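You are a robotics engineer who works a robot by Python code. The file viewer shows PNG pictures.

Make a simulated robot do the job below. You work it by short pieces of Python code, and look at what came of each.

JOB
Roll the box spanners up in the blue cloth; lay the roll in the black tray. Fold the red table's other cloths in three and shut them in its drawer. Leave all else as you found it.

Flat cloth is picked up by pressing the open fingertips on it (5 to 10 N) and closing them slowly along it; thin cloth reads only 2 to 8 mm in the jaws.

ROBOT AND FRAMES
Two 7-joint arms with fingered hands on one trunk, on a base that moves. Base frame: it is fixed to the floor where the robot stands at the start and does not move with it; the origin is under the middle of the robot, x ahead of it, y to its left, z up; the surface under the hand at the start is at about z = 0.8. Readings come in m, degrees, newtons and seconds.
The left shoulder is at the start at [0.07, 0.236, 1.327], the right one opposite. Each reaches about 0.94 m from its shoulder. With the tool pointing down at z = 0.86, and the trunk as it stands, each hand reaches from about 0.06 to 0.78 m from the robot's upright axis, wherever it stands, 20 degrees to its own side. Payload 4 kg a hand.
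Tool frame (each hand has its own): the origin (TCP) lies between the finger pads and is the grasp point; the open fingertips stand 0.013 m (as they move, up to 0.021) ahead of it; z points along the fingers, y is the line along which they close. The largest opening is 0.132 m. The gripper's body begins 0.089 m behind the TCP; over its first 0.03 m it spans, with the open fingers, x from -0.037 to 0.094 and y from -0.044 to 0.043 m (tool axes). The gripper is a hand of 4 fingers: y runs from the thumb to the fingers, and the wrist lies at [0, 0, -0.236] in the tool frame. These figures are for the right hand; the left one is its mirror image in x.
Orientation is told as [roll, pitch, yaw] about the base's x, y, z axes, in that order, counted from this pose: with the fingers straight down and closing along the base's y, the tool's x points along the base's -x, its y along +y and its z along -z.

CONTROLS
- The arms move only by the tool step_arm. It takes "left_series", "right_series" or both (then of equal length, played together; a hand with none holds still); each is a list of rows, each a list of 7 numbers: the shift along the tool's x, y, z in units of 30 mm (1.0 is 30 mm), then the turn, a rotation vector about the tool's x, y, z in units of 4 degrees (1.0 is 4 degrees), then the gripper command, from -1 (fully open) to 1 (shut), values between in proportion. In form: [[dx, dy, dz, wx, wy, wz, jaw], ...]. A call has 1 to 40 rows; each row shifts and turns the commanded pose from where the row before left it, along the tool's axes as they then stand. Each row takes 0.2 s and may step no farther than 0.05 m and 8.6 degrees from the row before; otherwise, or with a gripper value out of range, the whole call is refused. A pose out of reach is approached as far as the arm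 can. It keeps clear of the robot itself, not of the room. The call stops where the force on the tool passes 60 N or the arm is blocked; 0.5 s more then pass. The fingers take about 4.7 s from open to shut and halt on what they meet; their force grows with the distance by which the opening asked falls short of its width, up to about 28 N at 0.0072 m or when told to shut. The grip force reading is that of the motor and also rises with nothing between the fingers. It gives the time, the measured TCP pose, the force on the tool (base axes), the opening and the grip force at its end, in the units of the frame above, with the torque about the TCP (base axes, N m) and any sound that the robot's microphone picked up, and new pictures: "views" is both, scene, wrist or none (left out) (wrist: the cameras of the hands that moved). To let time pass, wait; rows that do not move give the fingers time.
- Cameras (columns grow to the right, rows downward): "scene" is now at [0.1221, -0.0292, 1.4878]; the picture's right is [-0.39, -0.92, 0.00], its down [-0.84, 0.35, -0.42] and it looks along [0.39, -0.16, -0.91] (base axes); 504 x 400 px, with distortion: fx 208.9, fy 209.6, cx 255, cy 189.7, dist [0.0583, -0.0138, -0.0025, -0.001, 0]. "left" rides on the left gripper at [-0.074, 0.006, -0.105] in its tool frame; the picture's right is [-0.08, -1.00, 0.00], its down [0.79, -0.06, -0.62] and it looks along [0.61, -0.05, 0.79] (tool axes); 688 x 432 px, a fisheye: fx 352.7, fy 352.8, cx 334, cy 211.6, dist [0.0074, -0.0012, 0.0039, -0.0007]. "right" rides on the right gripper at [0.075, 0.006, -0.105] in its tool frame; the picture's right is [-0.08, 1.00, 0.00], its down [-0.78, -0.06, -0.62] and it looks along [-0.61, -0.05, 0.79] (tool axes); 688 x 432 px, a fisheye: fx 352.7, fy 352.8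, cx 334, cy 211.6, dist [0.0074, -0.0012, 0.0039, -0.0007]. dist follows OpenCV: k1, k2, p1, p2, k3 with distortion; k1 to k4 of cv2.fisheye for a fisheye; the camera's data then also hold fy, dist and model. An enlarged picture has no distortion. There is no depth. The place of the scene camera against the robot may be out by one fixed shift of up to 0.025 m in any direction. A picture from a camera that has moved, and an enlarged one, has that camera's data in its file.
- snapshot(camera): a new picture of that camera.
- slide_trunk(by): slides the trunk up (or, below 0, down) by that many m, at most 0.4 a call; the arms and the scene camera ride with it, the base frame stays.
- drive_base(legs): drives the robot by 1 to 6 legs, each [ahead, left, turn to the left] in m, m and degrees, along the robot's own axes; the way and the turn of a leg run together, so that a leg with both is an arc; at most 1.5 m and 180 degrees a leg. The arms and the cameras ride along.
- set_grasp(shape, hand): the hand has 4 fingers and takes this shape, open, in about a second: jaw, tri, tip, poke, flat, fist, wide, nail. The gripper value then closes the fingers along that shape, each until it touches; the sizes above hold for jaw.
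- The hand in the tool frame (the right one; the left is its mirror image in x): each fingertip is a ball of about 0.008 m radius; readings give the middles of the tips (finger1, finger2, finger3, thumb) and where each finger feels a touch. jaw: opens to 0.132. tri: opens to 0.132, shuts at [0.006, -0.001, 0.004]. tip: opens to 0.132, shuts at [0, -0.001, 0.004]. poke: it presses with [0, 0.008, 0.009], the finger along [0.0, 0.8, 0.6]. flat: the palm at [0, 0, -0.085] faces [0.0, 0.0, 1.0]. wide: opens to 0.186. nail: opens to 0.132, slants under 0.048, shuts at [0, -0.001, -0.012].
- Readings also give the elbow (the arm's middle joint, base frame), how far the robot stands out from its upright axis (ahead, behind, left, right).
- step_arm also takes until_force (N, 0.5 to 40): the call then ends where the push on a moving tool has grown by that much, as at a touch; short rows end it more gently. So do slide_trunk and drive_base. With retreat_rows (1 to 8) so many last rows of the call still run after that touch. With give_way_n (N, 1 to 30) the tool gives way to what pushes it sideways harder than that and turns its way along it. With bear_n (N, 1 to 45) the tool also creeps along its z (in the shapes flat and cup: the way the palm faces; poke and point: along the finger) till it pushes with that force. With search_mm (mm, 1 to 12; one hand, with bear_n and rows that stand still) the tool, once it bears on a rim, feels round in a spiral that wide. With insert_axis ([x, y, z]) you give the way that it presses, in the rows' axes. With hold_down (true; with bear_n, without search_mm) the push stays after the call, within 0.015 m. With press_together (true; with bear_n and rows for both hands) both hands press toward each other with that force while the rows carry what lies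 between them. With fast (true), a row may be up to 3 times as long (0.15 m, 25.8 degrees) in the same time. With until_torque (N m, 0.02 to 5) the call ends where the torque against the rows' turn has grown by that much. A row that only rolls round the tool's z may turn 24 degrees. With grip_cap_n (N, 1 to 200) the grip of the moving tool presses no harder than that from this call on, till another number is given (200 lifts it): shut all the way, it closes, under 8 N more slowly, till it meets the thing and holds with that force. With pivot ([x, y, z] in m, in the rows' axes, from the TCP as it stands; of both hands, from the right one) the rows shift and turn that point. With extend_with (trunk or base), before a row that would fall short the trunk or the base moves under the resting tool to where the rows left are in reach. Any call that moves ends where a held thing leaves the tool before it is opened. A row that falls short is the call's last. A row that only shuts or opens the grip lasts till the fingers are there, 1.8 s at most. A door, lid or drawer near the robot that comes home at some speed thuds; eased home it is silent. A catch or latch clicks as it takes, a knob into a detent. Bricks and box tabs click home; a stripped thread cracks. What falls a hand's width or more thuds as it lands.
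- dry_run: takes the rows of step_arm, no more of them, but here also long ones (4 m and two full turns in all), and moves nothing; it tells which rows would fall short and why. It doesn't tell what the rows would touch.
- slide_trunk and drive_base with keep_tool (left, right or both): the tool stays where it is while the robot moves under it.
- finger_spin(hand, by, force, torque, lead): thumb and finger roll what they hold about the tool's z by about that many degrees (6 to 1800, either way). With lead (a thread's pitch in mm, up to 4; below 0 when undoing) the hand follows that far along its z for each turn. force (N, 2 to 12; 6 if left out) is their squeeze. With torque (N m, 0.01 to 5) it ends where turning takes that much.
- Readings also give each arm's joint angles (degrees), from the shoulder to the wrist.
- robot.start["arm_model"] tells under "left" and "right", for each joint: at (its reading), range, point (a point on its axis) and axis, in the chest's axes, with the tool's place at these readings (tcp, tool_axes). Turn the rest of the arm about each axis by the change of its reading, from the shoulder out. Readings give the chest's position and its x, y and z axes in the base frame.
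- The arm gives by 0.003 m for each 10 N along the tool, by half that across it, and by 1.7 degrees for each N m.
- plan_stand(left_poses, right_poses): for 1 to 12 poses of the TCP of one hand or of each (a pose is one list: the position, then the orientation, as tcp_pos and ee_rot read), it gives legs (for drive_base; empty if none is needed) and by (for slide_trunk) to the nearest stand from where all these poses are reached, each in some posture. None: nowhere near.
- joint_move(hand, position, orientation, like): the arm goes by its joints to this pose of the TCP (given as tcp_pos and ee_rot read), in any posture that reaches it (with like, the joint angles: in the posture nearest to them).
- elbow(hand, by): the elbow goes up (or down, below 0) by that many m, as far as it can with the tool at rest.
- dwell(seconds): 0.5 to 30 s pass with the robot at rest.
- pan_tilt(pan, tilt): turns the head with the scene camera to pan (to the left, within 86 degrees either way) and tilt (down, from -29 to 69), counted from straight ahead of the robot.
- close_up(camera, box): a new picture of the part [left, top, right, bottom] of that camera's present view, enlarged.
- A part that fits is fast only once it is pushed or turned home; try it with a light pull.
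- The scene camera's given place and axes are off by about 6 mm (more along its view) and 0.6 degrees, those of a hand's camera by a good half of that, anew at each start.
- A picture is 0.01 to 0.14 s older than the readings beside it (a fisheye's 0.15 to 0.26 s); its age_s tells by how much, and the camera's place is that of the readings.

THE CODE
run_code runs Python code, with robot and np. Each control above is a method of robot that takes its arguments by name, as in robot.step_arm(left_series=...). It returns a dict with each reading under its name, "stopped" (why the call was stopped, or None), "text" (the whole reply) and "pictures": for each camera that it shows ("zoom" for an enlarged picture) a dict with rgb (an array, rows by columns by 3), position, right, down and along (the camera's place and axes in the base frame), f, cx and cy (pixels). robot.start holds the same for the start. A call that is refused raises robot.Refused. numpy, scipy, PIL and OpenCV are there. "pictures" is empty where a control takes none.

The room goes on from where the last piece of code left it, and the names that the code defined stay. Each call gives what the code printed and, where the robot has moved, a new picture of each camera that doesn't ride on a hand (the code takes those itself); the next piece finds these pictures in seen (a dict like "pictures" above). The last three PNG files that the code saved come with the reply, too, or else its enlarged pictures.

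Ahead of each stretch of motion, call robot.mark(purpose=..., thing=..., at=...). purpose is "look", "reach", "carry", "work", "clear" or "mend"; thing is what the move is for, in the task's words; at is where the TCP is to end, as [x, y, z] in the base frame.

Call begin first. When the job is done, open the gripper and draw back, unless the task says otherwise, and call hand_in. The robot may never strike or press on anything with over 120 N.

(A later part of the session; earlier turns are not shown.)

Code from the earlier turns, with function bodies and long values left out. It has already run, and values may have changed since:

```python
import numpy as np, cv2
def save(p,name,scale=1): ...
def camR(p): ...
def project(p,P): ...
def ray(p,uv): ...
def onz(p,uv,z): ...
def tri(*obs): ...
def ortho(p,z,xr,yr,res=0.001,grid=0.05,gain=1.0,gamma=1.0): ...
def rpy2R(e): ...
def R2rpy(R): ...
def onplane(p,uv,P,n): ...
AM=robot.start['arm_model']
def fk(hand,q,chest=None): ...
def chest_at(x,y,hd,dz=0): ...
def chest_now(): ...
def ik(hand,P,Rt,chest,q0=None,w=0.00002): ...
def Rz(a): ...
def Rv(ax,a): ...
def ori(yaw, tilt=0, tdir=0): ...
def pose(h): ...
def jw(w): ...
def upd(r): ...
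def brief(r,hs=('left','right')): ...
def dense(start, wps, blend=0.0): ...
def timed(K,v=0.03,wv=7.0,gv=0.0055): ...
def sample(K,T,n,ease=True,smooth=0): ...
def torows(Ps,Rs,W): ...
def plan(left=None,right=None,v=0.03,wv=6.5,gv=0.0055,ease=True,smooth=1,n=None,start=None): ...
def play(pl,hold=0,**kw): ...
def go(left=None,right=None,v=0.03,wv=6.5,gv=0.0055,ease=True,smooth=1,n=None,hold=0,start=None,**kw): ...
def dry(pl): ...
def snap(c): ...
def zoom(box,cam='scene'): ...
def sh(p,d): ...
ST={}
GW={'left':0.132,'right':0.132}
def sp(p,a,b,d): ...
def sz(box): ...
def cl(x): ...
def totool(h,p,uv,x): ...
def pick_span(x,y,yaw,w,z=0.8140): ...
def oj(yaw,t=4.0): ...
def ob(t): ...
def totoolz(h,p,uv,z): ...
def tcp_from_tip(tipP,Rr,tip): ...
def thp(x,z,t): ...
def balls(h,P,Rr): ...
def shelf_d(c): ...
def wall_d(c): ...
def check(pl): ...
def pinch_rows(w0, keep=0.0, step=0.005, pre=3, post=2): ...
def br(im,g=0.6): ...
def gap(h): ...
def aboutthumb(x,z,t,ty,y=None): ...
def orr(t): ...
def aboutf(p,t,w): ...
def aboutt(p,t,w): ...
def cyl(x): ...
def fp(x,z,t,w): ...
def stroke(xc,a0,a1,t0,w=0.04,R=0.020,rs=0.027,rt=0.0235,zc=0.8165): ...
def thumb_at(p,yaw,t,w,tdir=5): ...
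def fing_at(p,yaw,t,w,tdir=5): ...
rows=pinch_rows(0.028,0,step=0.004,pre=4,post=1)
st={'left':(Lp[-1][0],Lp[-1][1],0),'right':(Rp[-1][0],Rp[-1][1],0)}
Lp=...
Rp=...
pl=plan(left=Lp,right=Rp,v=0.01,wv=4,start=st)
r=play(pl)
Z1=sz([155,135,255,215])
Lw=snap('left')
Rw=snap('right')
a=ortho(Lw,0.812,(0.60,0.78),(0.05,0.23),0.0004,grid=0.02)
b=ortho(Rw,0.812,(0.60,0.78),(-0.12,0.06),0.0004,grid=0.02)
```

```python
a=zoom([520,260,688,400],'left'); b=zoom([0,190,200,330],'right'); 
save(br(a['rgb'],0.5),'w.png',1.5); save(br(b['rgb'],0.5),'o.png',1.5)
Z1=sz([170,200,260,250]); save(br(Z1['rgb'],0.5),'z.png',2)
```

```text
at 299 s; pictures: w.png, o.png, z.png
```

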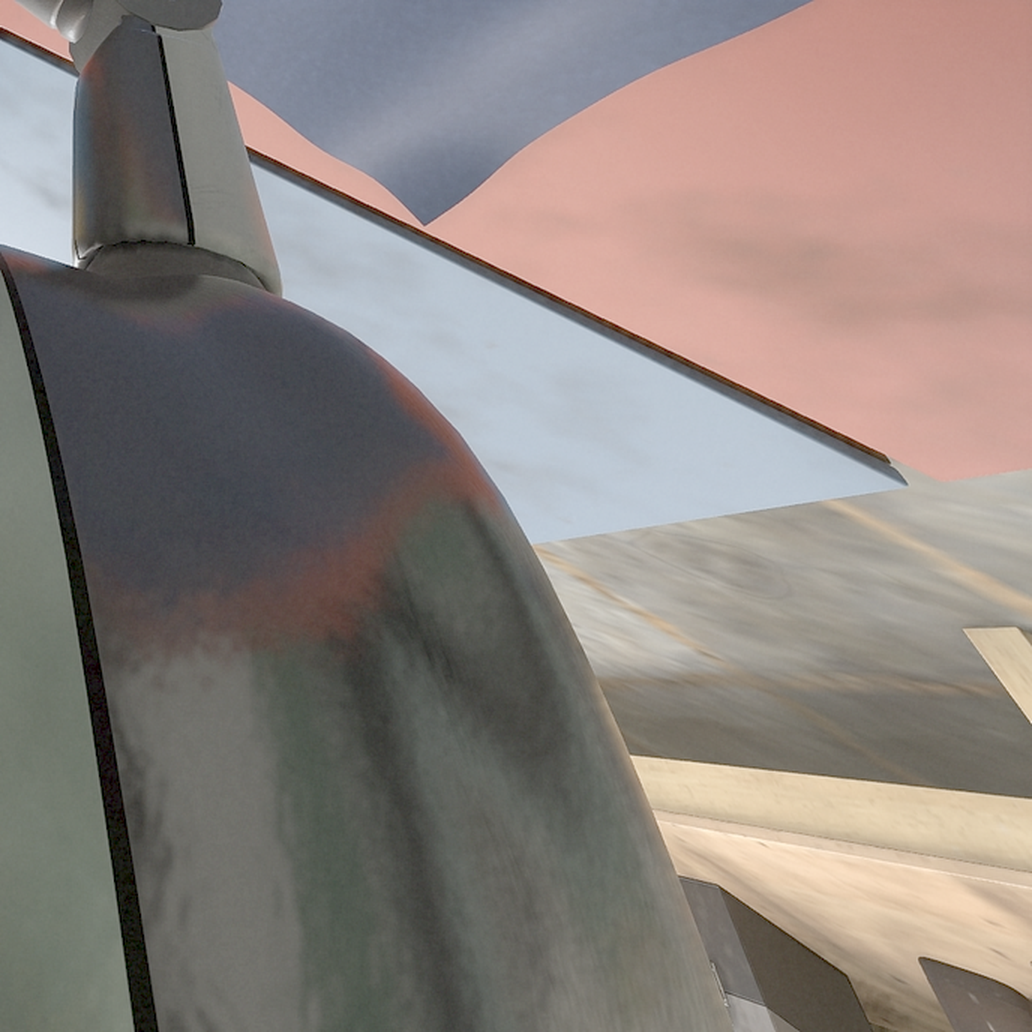

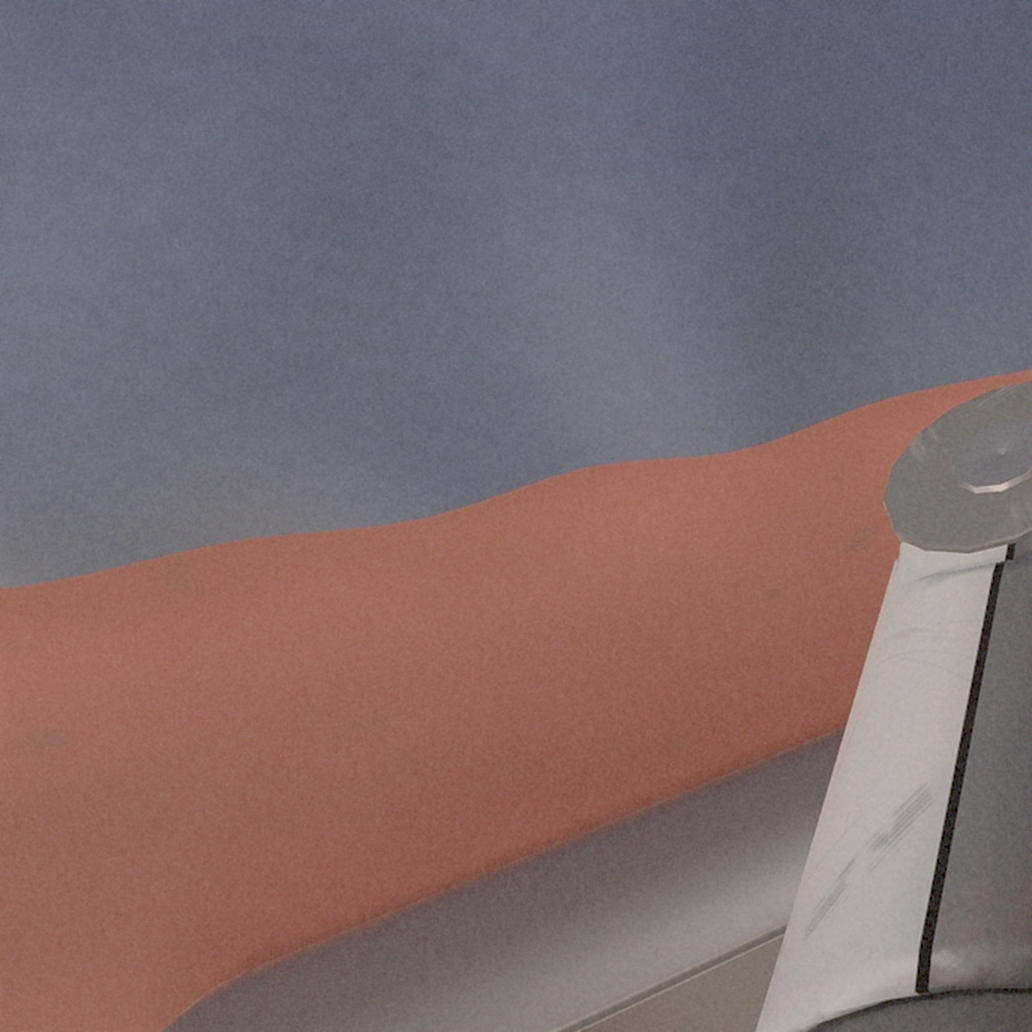

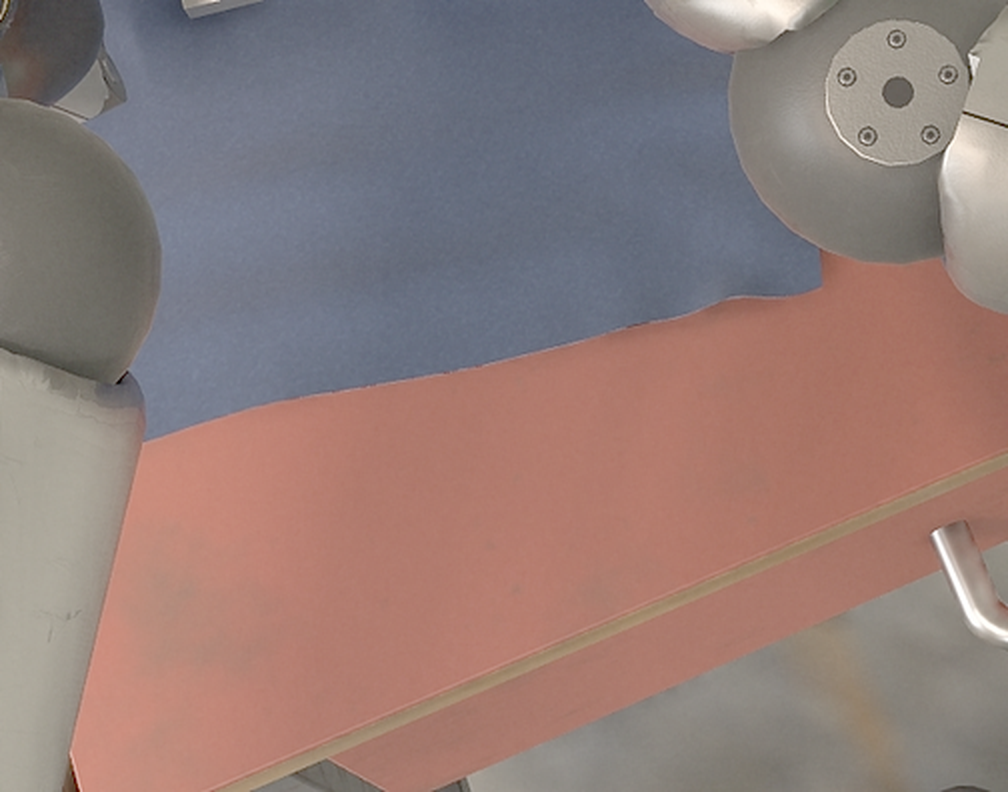

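```python
import inspect
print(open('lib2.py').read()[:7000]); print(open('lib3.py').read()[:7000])
p=sz([135,70,360,270])
save(p['rgb'],'a.png',1)
l=snap('left'); r=snap('right')
save(l['rgb'],'b.png',1); save(r['rgb'],'c.png',1)
```

```text
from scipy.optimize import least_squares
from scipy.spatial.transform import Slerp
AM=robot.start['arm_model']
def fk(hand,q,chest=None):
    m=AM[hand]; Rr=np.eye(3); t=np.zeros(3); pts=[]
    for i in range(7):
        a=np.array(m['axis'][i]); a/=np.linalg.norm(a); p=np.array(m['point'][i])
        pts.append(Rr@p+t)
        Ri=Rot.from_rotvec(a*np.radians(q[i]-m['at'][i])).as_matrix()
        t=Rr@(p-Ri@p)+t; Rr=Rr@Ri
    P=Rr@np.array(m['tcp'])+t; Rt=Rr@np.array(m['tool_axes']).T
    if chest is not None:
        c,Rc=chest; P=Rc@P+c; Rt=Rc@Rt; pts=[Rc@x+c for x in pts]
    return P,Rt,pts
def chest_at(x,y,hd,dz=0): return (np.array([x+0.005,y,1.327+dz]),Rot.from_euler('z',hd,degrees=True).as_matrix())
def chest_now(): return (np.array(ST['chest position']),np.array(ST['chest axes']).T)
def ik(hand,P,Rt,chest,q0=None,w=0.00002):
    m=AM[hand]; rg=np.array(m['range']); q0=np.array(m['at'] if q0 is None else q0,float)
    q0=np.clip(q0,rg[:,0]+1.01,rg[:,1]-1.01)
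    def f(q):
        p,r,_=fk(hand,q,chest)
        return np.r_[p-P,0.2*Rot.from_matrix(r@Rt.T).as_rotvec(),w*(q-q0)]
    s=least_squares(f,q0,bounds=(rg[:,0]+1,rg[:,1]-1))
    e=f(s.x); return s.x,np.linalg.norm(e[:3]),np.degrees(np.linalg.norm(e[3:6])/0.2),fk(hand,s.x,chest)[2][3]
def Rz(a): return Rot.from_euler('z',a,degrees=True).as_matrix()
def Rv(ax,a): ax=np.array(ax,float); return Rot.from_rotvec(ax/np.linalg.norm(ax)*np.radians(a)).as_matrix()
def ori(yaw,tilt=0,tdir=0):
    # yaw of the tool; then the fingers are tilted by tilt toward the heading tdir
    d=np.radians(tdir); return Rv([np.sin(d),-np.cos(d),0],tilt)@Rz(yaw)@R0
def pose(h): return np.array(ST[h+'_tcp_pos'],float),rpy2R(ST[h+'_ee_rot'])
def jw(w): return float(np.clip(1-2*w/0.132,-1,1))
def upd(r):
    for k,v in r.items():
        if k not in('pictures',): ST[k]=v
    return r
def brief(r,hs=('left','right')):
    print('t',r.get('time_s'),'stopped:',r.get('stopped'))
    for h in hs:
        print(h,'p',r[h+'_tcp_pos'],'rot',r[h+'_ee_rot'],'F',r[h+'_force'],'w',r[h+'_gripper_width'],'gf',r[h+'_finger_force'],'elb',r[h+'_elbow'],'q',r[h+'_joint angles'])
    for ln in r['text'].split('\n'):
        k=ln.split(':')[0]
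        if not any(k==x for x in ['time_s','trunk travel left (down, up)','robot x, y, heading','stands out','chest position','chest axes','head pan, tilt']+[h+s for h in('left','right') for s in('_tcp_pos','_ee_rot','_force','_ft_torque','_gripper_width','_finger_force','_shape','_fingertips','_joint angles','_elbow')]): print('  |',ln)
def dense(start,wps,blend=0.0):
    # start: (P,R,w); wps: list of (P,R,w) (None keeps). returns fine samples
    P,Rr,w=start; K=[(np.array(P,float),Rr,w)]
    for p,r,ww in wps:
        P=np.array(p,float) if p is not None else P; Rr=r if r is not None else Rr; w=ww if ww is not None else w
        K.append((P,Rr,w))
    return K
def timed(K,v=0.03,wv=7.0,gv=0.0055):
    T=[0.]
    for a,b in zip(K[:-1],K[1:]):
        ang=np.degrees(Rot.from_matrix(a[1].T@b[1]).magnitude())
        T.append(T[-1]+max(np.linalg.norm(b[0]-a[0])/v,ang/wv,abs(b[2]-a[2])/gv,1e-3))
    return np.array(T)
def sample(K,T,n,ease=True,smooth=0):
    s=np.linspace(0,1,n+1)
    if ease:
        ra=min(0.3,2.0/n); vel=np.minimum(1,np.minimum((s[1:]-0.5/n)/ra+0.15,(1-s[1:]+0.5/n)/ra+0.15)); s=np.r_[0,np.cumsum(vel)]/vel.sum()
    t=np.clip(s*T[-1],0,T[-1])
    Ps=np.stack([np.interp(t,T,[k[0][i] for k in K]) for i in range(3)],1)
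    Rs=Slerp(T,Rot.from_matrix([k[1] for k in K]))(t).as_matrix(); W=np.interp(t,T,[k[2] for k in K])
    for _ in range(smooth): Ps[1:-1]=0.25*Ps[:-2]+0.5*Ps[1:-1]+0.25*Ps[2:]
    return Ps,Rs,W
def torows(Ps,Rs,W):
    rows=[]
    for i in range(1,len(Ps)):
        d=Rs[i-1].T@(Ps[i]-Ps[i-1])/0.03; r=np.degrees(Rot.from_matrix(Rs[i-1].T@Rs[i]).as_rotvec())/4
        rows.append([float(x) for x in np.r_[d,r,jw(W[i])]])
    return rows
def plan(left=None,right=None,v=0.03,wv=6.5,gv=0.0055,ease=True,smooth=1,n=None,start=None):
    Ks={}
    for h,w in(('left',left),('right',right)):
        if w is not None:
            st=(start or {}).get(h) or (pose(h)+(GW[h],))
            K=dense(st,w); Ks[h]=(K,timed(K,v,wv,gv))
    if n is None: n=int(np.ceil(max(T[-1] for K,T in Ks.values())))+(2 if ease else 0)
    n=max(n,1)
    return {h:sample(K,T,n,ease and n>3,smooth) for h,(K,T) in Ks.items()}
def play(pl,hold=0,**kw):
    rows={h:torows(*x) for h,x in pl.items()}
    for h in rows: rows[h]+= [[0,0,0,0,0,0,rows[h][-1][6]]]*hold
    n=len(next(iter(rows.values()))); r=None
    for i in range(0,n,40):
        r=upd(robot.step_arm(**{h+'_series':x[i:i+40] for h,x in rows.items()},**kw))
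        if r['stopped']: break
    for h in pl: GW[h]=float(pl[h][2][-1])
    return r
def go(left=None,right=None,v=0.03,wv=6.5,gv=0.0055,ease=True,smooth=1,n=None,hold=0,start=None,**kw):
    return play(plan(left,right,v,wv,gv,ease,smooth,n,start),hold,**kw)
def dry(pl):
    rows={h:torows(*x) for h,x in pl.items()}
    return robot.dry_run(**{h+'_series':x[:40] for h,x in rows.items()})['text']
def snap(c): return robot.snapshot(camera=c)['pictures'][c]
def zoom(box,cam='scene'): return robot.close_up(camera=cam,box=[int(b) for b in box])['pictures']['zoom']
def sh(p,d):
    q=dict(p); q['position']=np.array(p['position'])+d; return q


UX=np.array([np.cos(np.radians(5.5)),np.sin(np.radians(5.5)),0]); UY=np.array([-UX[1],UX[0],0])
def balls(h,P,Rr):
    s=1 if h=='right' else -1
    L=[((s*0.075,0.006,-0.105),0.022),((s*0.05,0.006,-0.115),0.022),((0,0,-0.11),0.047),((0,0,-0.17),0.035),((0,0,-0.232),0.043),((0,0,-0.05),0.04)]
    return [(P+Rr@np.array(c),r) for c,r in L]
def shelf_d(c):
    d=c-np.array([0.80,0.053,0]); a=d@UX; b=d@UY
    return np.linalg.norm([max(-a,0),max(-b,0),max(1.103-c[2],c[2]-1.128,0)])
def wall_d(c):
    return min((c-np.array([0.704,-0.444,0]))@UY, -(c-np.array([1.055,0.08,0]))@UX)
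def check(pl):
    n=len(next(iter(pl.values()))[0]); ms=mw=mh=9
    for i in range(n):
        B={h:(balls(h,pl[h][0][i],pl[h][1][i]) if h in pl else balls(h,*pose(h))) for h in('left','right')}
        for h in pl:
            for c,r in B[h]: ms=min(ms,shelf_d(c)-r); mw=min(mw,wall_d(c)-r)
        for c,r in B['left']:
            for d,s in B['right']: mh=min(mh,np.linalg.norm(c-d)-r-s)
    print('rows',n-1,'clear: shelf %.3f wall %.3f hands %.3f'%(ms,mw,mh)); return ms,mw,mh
at 299 s; pictures: a.png, b.png, c.png
```

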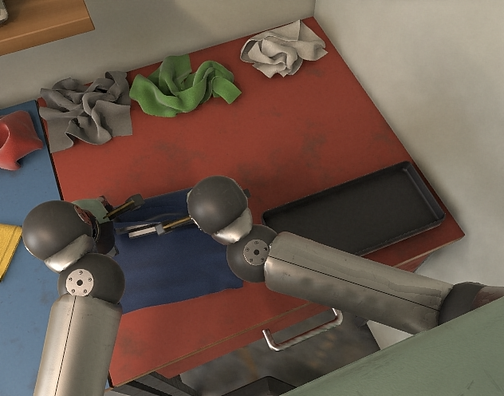

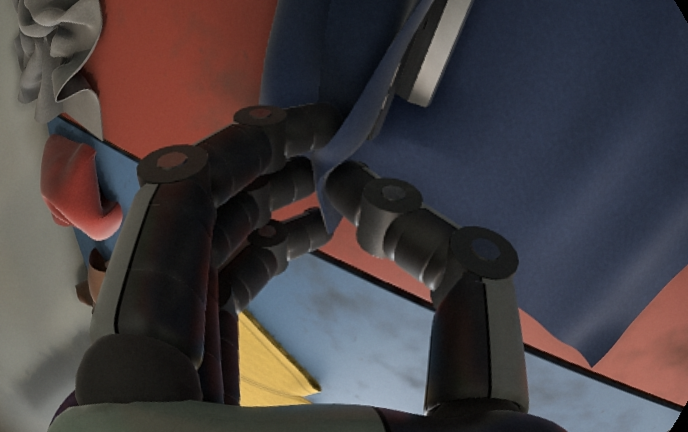

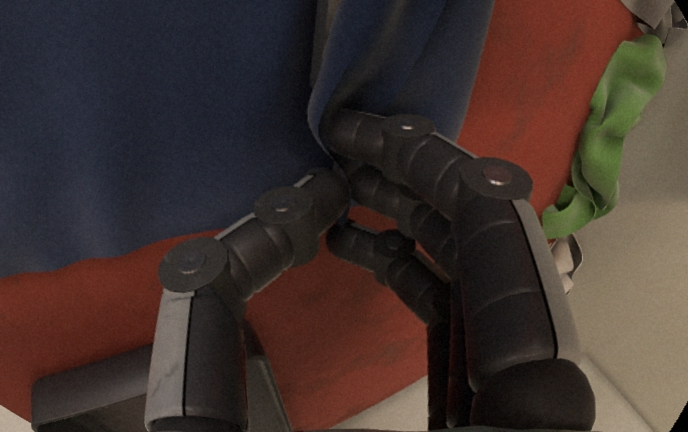

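```python
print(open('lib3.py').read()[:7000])
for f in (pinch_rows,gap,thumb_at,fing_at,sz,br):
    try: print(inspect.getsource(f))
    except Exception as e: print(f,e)
p=sz([175,145,265,220])
save(br(p['rgb']),'a.png',1.5)
l=zoom([230,0,520,230],'left'); r=zoom([230,0,520,230],'right')
save(br(l['rgb']),'b.png',1); save(br(r['rgb']),'c.png',1)
print(ST['text'])
```

```text
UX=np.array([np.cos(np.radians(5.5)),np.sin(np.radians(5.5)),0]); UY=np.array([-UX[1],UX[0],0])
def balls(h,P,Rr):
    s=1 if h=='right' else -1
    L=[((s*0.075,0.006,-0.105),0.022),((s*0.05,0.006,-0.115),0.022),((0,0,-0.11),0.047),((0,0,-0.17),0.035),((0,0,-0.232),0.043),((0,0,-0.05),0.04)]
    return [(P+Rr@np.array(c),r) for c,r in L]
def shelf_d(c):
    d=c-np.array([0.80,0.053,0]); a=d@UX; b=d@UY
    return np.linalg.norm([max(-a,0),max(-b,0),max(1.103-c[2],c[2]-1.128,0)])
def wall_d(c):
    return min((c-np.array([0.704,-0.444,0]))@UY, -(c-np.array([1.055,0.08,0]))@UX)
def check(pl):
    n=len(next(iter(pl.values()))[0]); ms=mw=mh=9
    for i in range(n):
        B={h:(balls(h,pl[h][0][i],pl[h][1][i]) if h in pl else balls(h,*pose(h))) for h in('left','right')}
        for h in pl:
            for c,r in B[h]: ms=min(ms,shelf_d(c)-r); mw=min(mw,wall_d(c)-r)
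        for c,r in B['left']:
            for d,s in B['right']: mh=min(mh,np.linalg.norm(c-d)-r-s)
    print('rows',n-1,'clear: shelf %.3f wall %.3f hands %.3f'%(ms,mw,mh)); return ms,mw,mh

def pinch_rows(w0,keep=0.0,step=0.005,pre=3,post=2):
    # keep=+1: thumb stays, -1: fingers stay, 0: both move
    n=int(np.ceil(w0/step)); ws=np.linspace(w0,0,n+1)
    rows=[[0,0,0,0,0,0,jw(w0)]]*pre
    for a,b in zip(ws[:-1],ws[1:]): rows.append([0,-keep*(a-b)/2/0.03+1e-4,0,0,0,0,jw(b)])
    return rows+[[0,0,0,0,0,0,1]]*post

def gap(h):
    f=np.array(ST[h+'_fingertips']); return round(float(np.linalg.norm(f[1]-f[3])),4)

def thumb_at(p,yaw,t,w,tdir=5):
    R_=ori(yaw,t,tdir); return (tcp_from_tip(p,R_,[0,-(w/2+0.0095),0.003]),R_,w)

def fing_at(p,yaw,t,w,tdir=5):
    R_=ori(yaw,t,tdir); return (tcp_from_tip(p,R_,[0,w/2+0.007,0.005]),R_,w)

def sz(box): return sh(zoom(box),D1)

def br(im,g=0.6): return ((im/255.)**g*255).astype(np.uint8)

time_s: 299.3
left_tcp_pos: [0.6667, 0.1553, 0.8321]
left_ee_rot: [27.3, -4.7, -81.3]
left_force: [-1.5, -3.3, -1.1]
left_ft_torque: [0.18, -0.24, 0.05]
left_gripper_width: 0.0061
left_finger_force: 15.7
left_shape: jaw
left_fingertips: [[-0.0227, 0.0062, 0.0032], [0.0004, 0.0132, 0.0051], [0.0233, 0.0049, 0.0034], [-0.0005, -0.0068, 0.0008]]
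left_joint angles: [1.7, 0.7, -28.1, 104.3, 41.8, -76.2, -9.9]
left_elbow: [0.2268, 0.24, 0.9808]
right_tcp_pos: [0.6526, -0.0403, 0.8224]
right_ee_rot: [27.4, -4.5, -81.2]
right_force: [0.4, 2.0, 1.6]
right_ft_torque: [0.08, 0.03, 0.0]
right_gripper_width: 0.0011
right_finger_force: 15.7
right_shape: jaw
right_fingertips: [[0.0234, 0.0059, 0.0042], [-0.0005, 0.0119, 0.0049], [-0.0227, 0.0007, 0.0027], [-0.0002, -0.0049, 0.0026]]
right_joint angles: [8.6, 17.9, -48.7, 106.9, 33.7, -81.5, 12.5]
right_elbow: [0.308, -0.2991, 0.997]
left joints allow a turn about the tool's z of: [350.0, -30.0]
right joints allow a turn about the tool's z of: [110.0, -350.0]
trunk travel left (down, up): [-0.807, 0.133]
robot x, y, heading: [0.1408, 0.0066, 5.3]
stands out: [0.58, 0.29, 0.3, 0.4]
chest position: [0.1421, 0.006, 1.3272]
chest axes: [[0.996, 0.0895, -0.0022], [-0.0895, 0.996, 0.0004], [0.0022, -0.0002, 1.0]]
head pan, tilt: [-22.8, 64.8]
at 299 s; pictures: a.png, b.png, c.png
```

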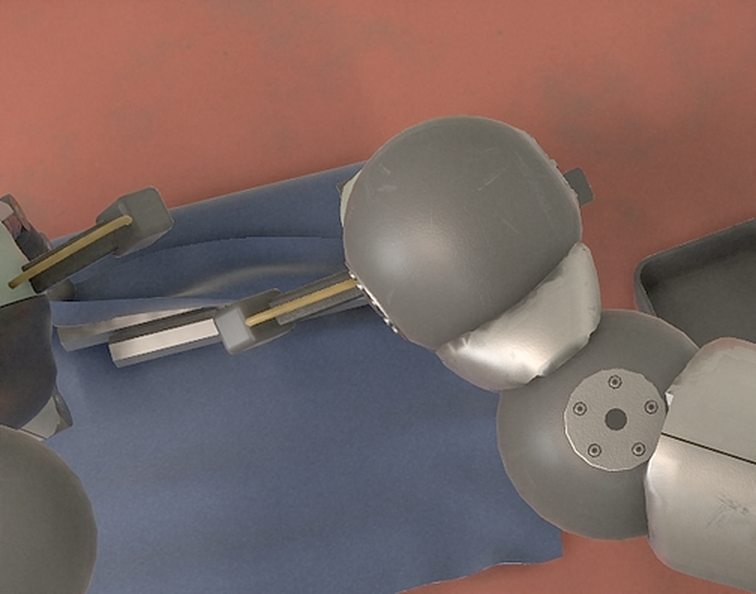

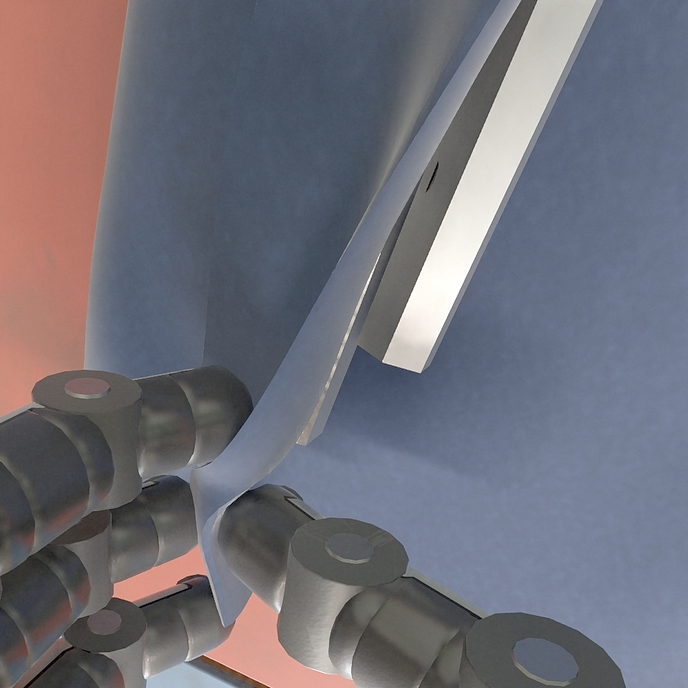

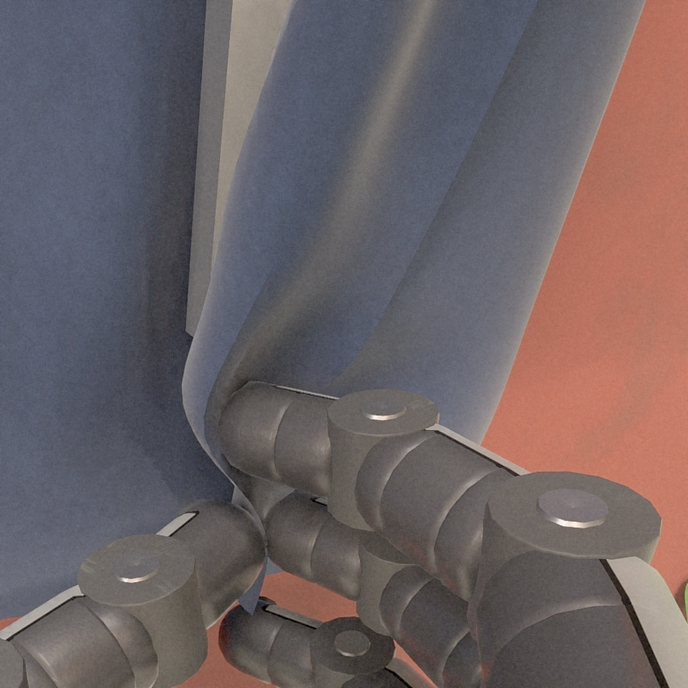

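```python
print(np.array(AM['left']['range']).tolist()); print(np.array(AM['right']['range']).tolist())
f=lambda x:np.round(x,4).tolist()
for nm,uv,z in [('near sp left end',(112,352),0.809),('2nd sp left',(58,338),0.81),('near sp at cam',(220,332),0.809),('far fold L',(60,240),0.815),('far fold R',(360,163),0.815),('stub edge',(260,238),0.822),('A corner R',(561,558),0.801),('A edge',(400,594),0.801)]:
    print(nm,f(onz(p,np.array(uv)/1.5,z)))
for nm,uv,z in [('near sp end',(395,368),0.808),('near sp far',(580,0),0.809),('2nd end',(310,442),0.808),('far fold',(86,340),0.813),('far fold2',(128,0),0.813),('stub edge',(205,350),0.823),('stub edge2',(222,60),0.823),('crest',(520,0),0.82)]:
    print('L',nm,f(onz(l,uv,z)))
for nm,uv,z in [('near sp end',(188,335),0.808),('near sp far',(205,0),0.808),('far fold',(483,440),0.813),('far fold2',(642,0),0.813),('stub edge',(350,370),0.823),('stub edge2',(530,10),0.823),('crest',(290,0),0.82)]:
    print('R',nm,f(onz(r,uv,z)))
L=snap('left'); R_=snap('right')
a=ortho(L,0.801,(0.46,0.78),(-0.1,0.24),0.0005,0.02,gamma=0.6); b=ortho(R_,0.801,(0.46,0.78),(-0.1,0.24),0.0005,0.02,gamma=0.6)
save(np.hstack([a,b]),'a.png')
z1=zoom([500,230,688,400],'left'); save(br(z1['rgb']),'b.png')
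z2=zoom([0,170,200,330],'right'); save(br(z2['rgb']),'c.png')
```

```text
[[-66.0, 170.0], [-23.0, 147.0], [-147.0, 147.0], [2.0, 144.0], [-84.0, 84.0], [-115.0, 115.0], [-172.0, 172.0]]
[[-66.0, 170.0], [-23.0, 147.0], [-147.0, 147.0], [2.0, 144.0], [-84.0, 84.0], [-115.0, 115.0], [-172.0, 172.0]]
near sp left end [0.6553, 0.1211, 0.809]
2nd sp left [0.6691, 0.143, 0.81]
near sp at cam [0.6504, 0.0728, 0.809]
far fold L [0.716, 0.133, 0.815]
far fold R [0.7145, -0.0086, 0.815]
stub edge [0.6848, 0.0442, 0.822]
A corner R [0.5035, -0.0449, 0.801]
A edge [0.5089, 0.0251, 0.801]
L near sp end [0.6562, 0.1182, 0.808]
L near sp far [0.6516, 0.065, 0.809]
L 2nd end [0.6667, 0.1382, 0.808]
L far fold [0.7196, 0.1362, 0.813]
L far fold2 [0.7193, 0.0791, 0.813]
L stub edge [0.687, 0.1239, 0.823]
L stub edge2 [0.6948, 0.0828, 0.823]
L crest [0.657, 0.0679, 0.82]
R near sp end [0.6477, -0.0042, 0.808]
R near sp far [0.6477, 0.0388, 0.808]
R far fold [0.7236, -0.0324, 0.813]
R far fold2 [0.7249, 0.0469, 0.813]
R stub edge [0.6714, -0.0068, 0.823]
R stub edge2 [0.69, 0.0422, 0.823]
R crest [0.6533, 0.0394, 0.82]
at 299 s; pictures: a.png, b.png, c.png
```

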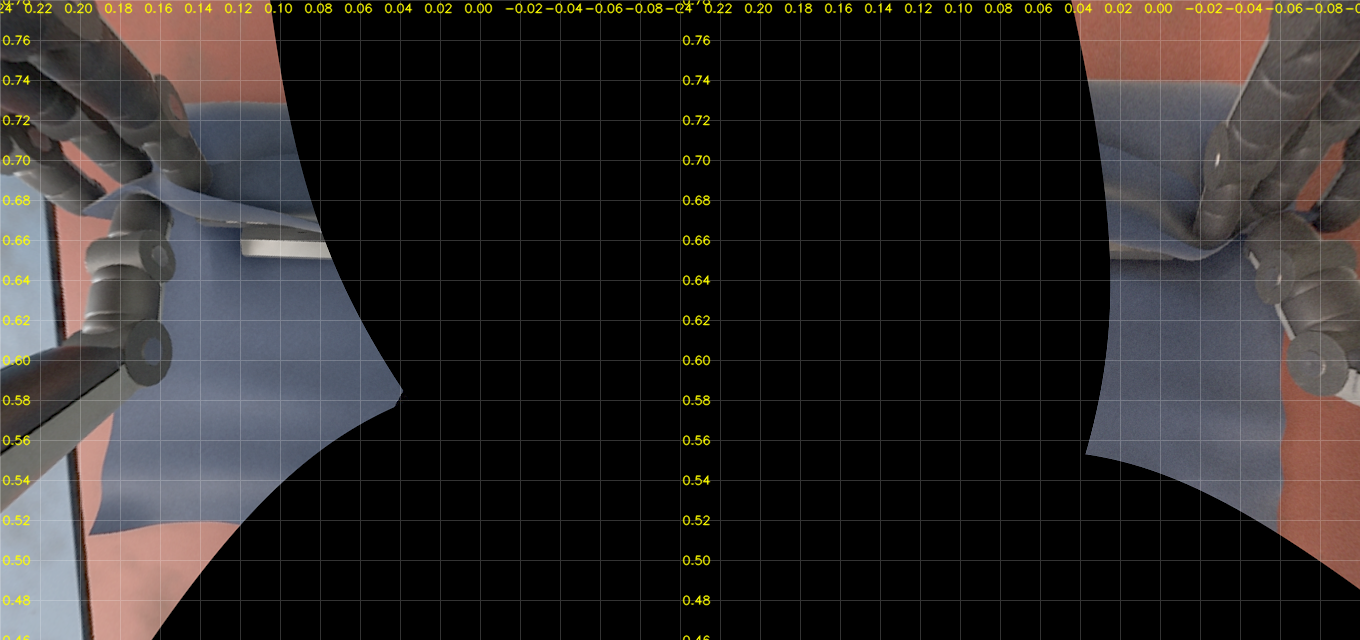

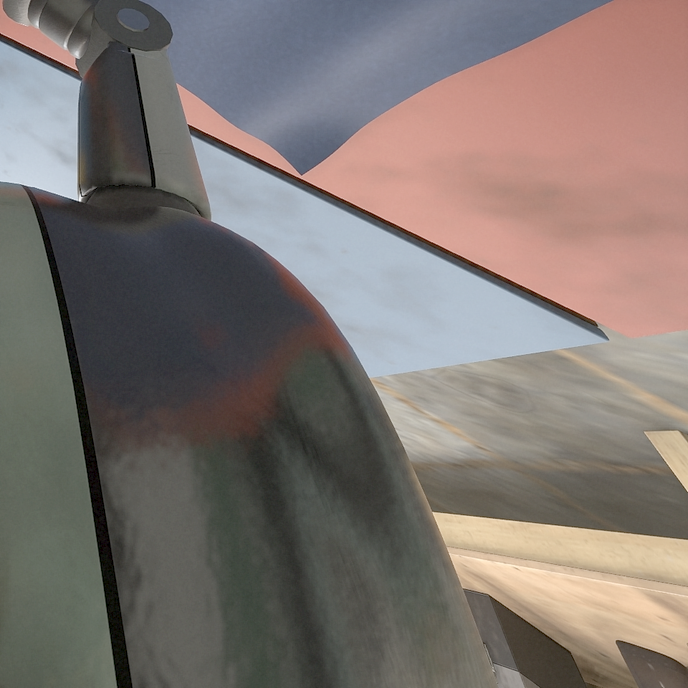

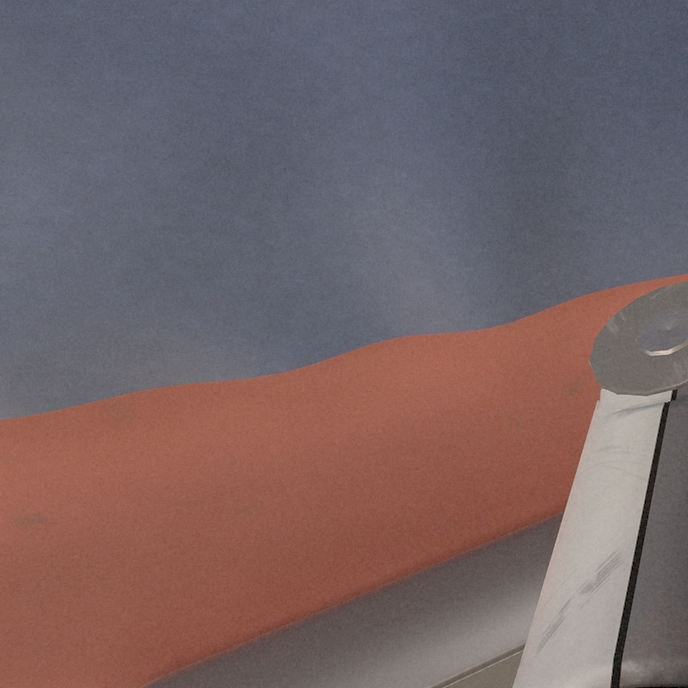

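```python
robot.mark(purpose='work',thing='blue cloth',at=[0.642,0.153,0.824])
PL,RL=pose('left'); PR,RR=pose('right')
pl=plan(left=[([0.642,0.1535,0.824],RL,0)],right=[([0.638,-0.0403,0.821],RR,0)],v=0.005)
check(pl)
r=play(pl,hold=1); brief(r); print(gap('left'),gap('right'))
p=sz([175,145,265,220]); save(br(p['rgb']),'a.png',1.5)
l=zoom([230,0,520,230],'left'); rr=zoom([230,0,520,230],'right')
save(np.hstack([br(l['rgb']),br(rr['rgb'])]),'b.png',1)
```

```text
rows 8 clear: shelf 0.196 wall 0.362 hands 0.012
t 301.2 stopped: None
left p [0.6425, 0.1534, 0.8241] rot [27.4, -4.7, -81.2] F [-0.9, -1.6, -0.6] w 0.0061 gf 15.6 elb [0.205, 0.2469, 0.979] q [-1.7, 2.4, -30.0, 107.2, 43.2, -75.0, -9.4]
right p [0.6386, -0.0404, 0.8211] rot [27.4, -4.6, -81.2] F [0.1, 0.5, 0.5] w 0.0007 gf 16.1 elb [0.3087, -0.3109, 1.0] q [8.9, 20.0, -52.0, 108.6, 35.5, -82.0, 14.1]
  | left joints allow a turn about the tool's z of: [350.0, -30.0]
  | right joints allow a turn about the tool's z of: [130.0, -360.0]
0.0205 0.017
at 301 s; pictures: scene, a.png, b.png
```

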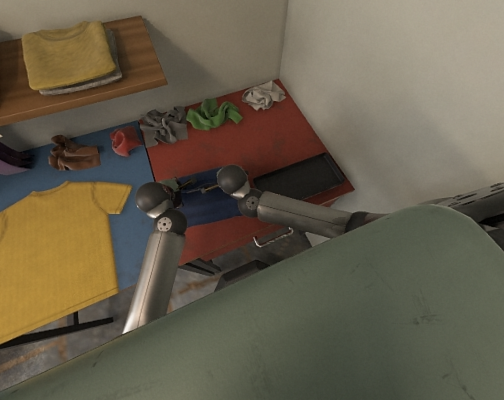

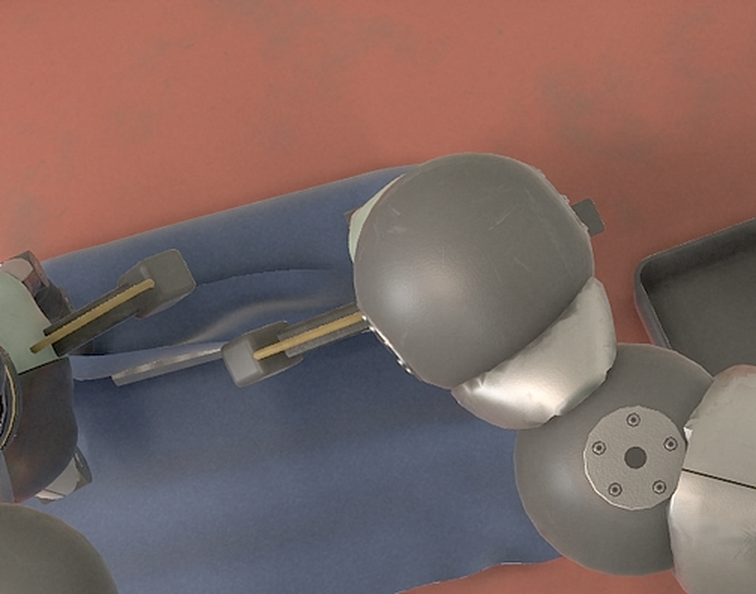

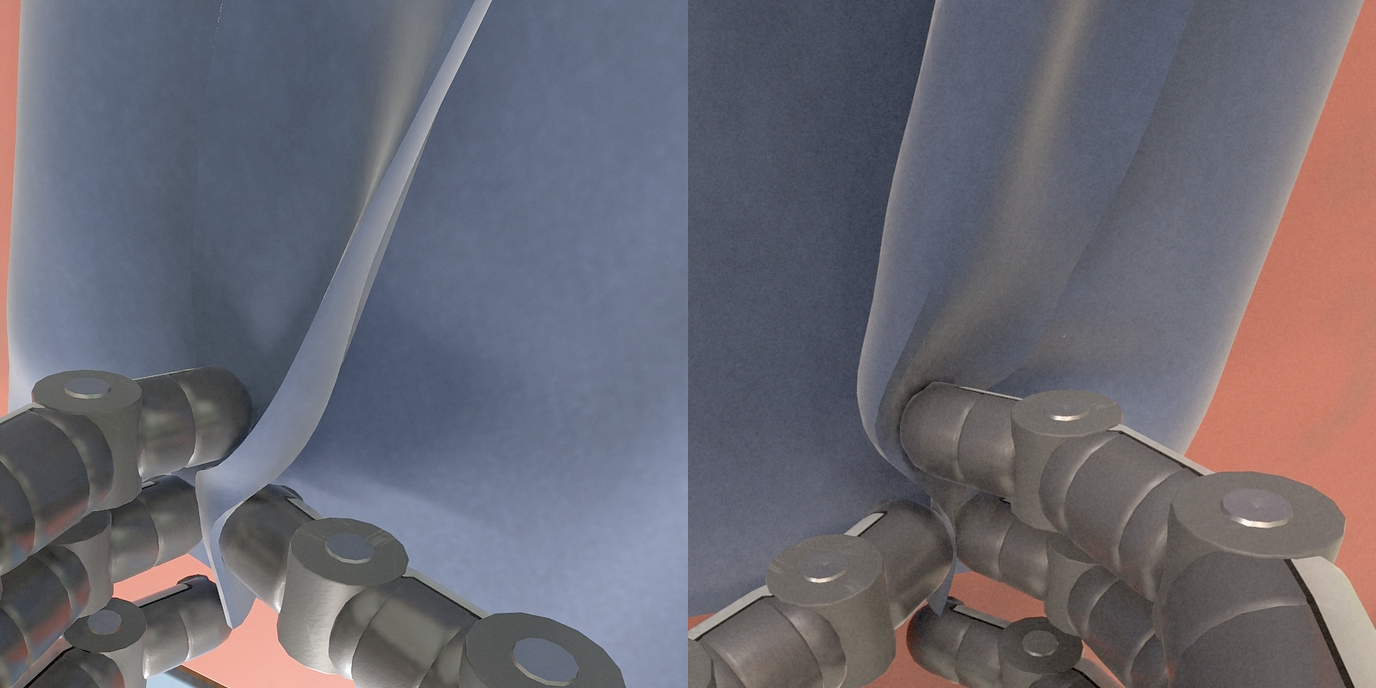

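```python
PL,RL=pose('left'); PR,RR=pose('right')
rel=plan(left=[([0.635,0.1535,0.822],RL,0),([0.632,0.1535,0.825],RL,0.020),([0.626,0.1535,0.832],RL,0.026)],
         right=[([0.632,-0.0403,0.820],RR,0),([0.629,-0.0403,0.824],RR,0.020),([0.623,-0.0403,0.831],RR,0.026)],v=0.005,gv=0.005,ease=False)
st={h:(rel[h][0][-1],rel[h][1][-1],0.026) for h in rel}
mv=plan(left=[([0.615,0.156,0.862],ori(-85,24,5),0.032),([0.565,0.160,0.865],ori(-135,10,5),0.032),([0.529,0.155,0.838],ori(-183),0.032)],
        right=[([0.612,-0.043,0.861],ori(-76,24,5),0.032),([0.555,-0.035,0.865],ori(-40,10,5),0.032),([0.517,-0.020,0.838],ori(-3),0.032)],start=st,v=0.02)
check(rel); check(mv)
allp={h:tuple(np.concatenate([rel[h][i],mv[h][i][1:]]) for i in range(3)) for h in rel}
print(dry(allp))
```

```text
rows 8 clear: shelf 0.222 wall 0.366 hands 0.011
rows 20 clear: shelf 0.215 wall 0.362 hands 0.011
every row is in reach
left fingertips at the last pose, as now bent (base frame): [[0.505, 0.151, 0.834], [0.528, 0.142, 0.832], [0.551, 0.149, 0.834], [0.529, 0.162, 0.836]]
right fingertips at the last pose, as now bent (base frame): [[0.494, -0.014, 0.834], [0.517, -0.008, 0.833], [0.539, -0.02, 0.836], [0.516, -0.025, 0.836]]
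at 301 s; pictures: scene
```

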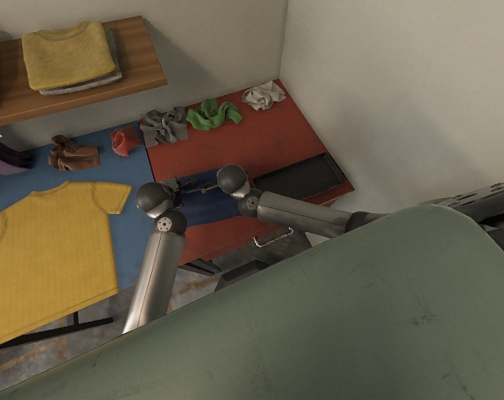

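```python
robot.mark(purpose='clear',thing='blue cloth',at=[0.626,0.1535,0.832])
r=play(rel); brief(r,[])
if r['stopped']:
    brief(r)
else:
    robot.mark(purpose='reach',thing='blue cloth',at=[0.529,0.155,0.838])
    r=play(mv); brief(r)
p=sz([165,135,275,235]); save(br(p['rgb']),'a.png',1.5)
L=snap('left'); R_=snap('right')
save(np.hstack([br(L['rgb']),br(R_['rgb'])]),'b.png',1)
a=ortho(L,0.801,(0.46,0.78),(-0.1,0.24),0.0005,0.02,gamma=0.6); b=ortho(R_,0.801,(0.46,0.78),(-0.1,0.24),0.0005,0.02,gamma=0.6)
save(np.hstack([a,b]),'c.png')
```

```text
t 303.9 stopped: None
  | left joints allow a turn about the tool's z of: [360.0, -40.0]
  | right joints allow a turn about the tool's z of: [200.0, -300.0]
t 308.3 stopped: None
left p [0.5281, 0.1552, 0.8373] rot [0.0, 0.0, 177.1] F [0.2, 0.2, -0.9] w 0.0313 gf 0.0 elb [0.2129, 0.2929, 0.983] q [0.4, 9.9, -31.7, 114.5, 24.2, -111.2, -88.7]
right p [0.5164, -0.0198, 0.838] rot [0.0, 0.1, -2.8] F [0.1, -0.4, 0.5] w 0.0295 gf 0.1 elb [0.25, -0.2419, 0.9801] q [-1.2, 6.6, -36.3, 115.2, 13.3, -110.8, -57.9]
  | left joints allow a turn about the tool's z of: [100.0, -270.0]
  | right joints allow a turn about the tool's z of: [240.0, -130.0]
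at 308 s; pictures: scene, a.png, b.png, c.png
```

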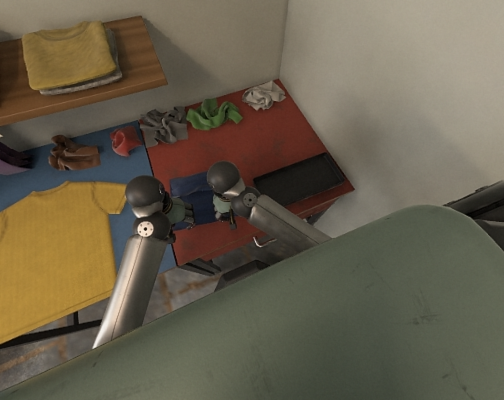

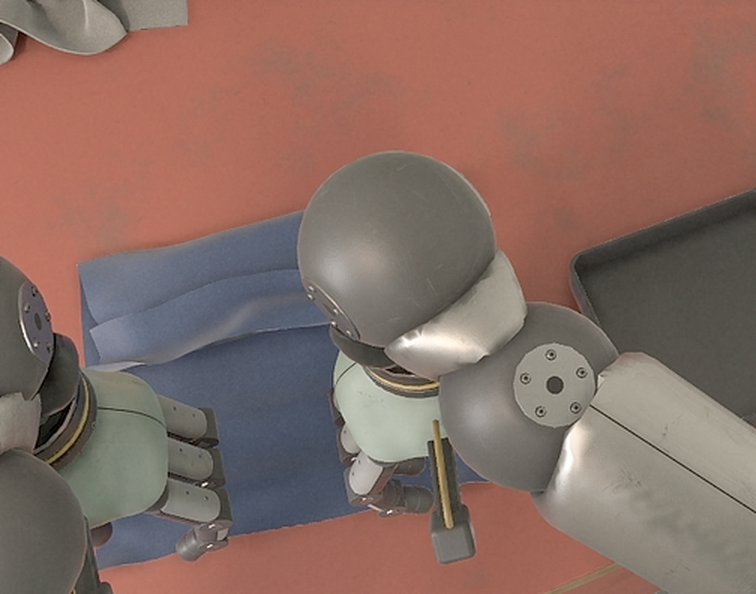

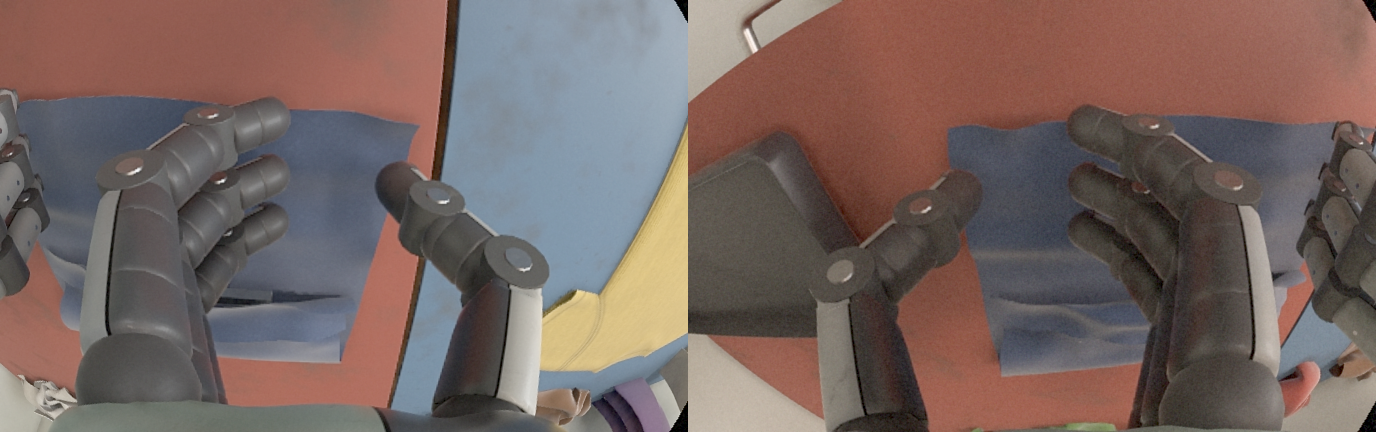

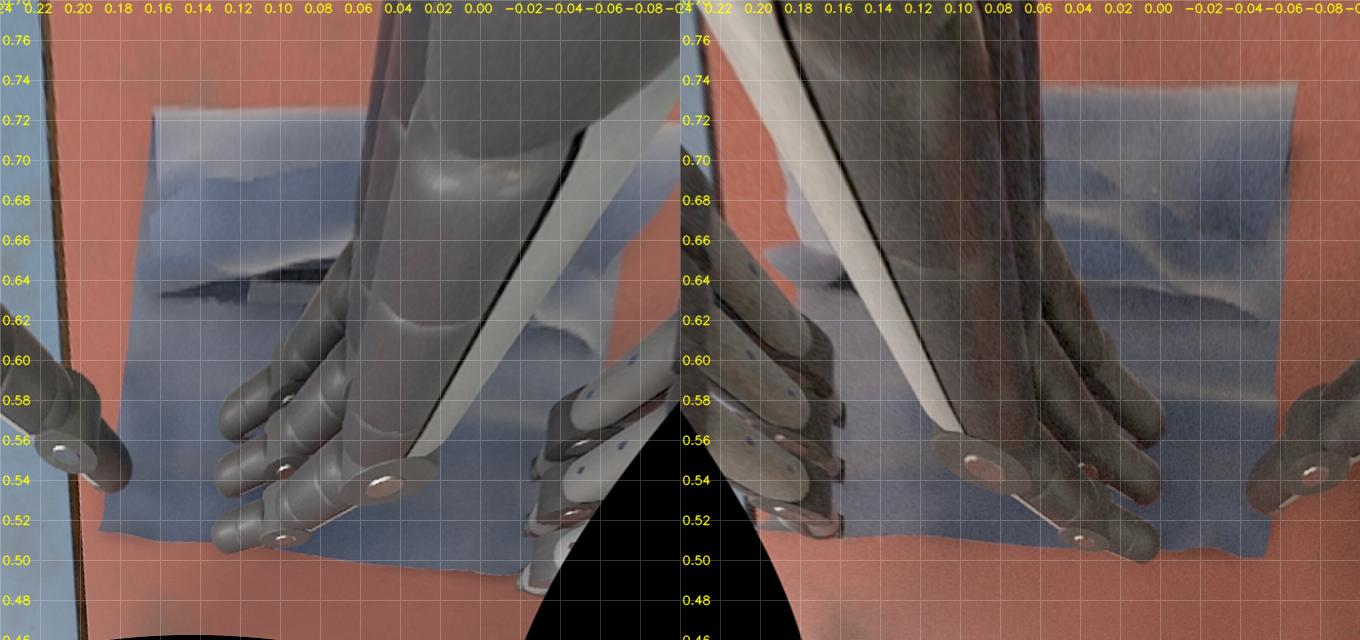

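```python
robot.mark(purpose='reach',thing='blue cloth',at=[0.521,0.152,0.8145])
r=go(left=[([0.521,0.152,0.8148],ori(-183,1.5,-93),0.032)],right=[([0.514,-0.020,0.8145],ori(-3,1.5,87),0.032)],v=0.006); brief(r)
rows=pinch_rows(0.032,keep=-0.7,step=0.004,pre=5,post=1)
r=upd(robot.step_arm(left_series=rows,right_series=rows,bear_n=6.5,grip_cap_n=16)); GW['left']=GW['right']=0; brief(r)
print(gap('left'),gap('right'))
l=zoom([200,40,480,320],'left'); rr=zoom([190,40,470,320],'right')
save(np.hstack([br(l['rgb']),br(rr['rgb'])]),'b.png',1)
```

```text
t 309.9 stopped: None
left p [0.5215, 0.1517, 0.8149] rot [1.1, 0.1, 177.2] F [-0.3, 0.1, -0.5] w 0.0313 gf 0.0 elb [0.1971, 0.2841, 0.9808] q [-2.5, 8.6, -30.4, 112.7, 24.7, -107.1, -90.7]
right p [0.5138, -0.0193, 0.815] rot [1.4, 0.0, -2.9] F [0.2, -0.7, 3.4] w 0.0299 gf 0.1 elb [0.234, -0.2402, 0.9791] q [-3.8, 6.0, -34.7, 113.2, 13.6, -106.0, -59.9]
  | left joints allow a turn about the tool's z of: [100.0, -280.0]
  | right joints allow a turn about the tool's z of: [260.0, -130.0]
t 313.2 stopped: None
left p [0.5211, 0.1411, 0.8121] rot [1.6, 0.1, 177.2] F [0.2, 1.5, 7.3] w 0.0061 gf 16.3 elb [0.1981, 0.2789, 0.9801] q [-2.3, 7.7, -31.2, 111.9, 24.5, -106.5, -89.9]
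right p [0.5147, -0.0075, 0.8133] rot [1.6, -0.1, -2.9] F [0.5, -0.4, 8.1] w 0.005 gf 15.8 elb [0.2389, -0.2341, 0.9791] q [-2.9, 5.2, -35.9, 111.7, 13.5, -105.5, -58.8]
  | left joints allow a turn about the tool's z of: [110.0, -280.0]
  | right joints allow a turn about the tool's z of: [260.0, -130.0]
0.0169 0.016
at 313 s; pictures: scene, b.png
```

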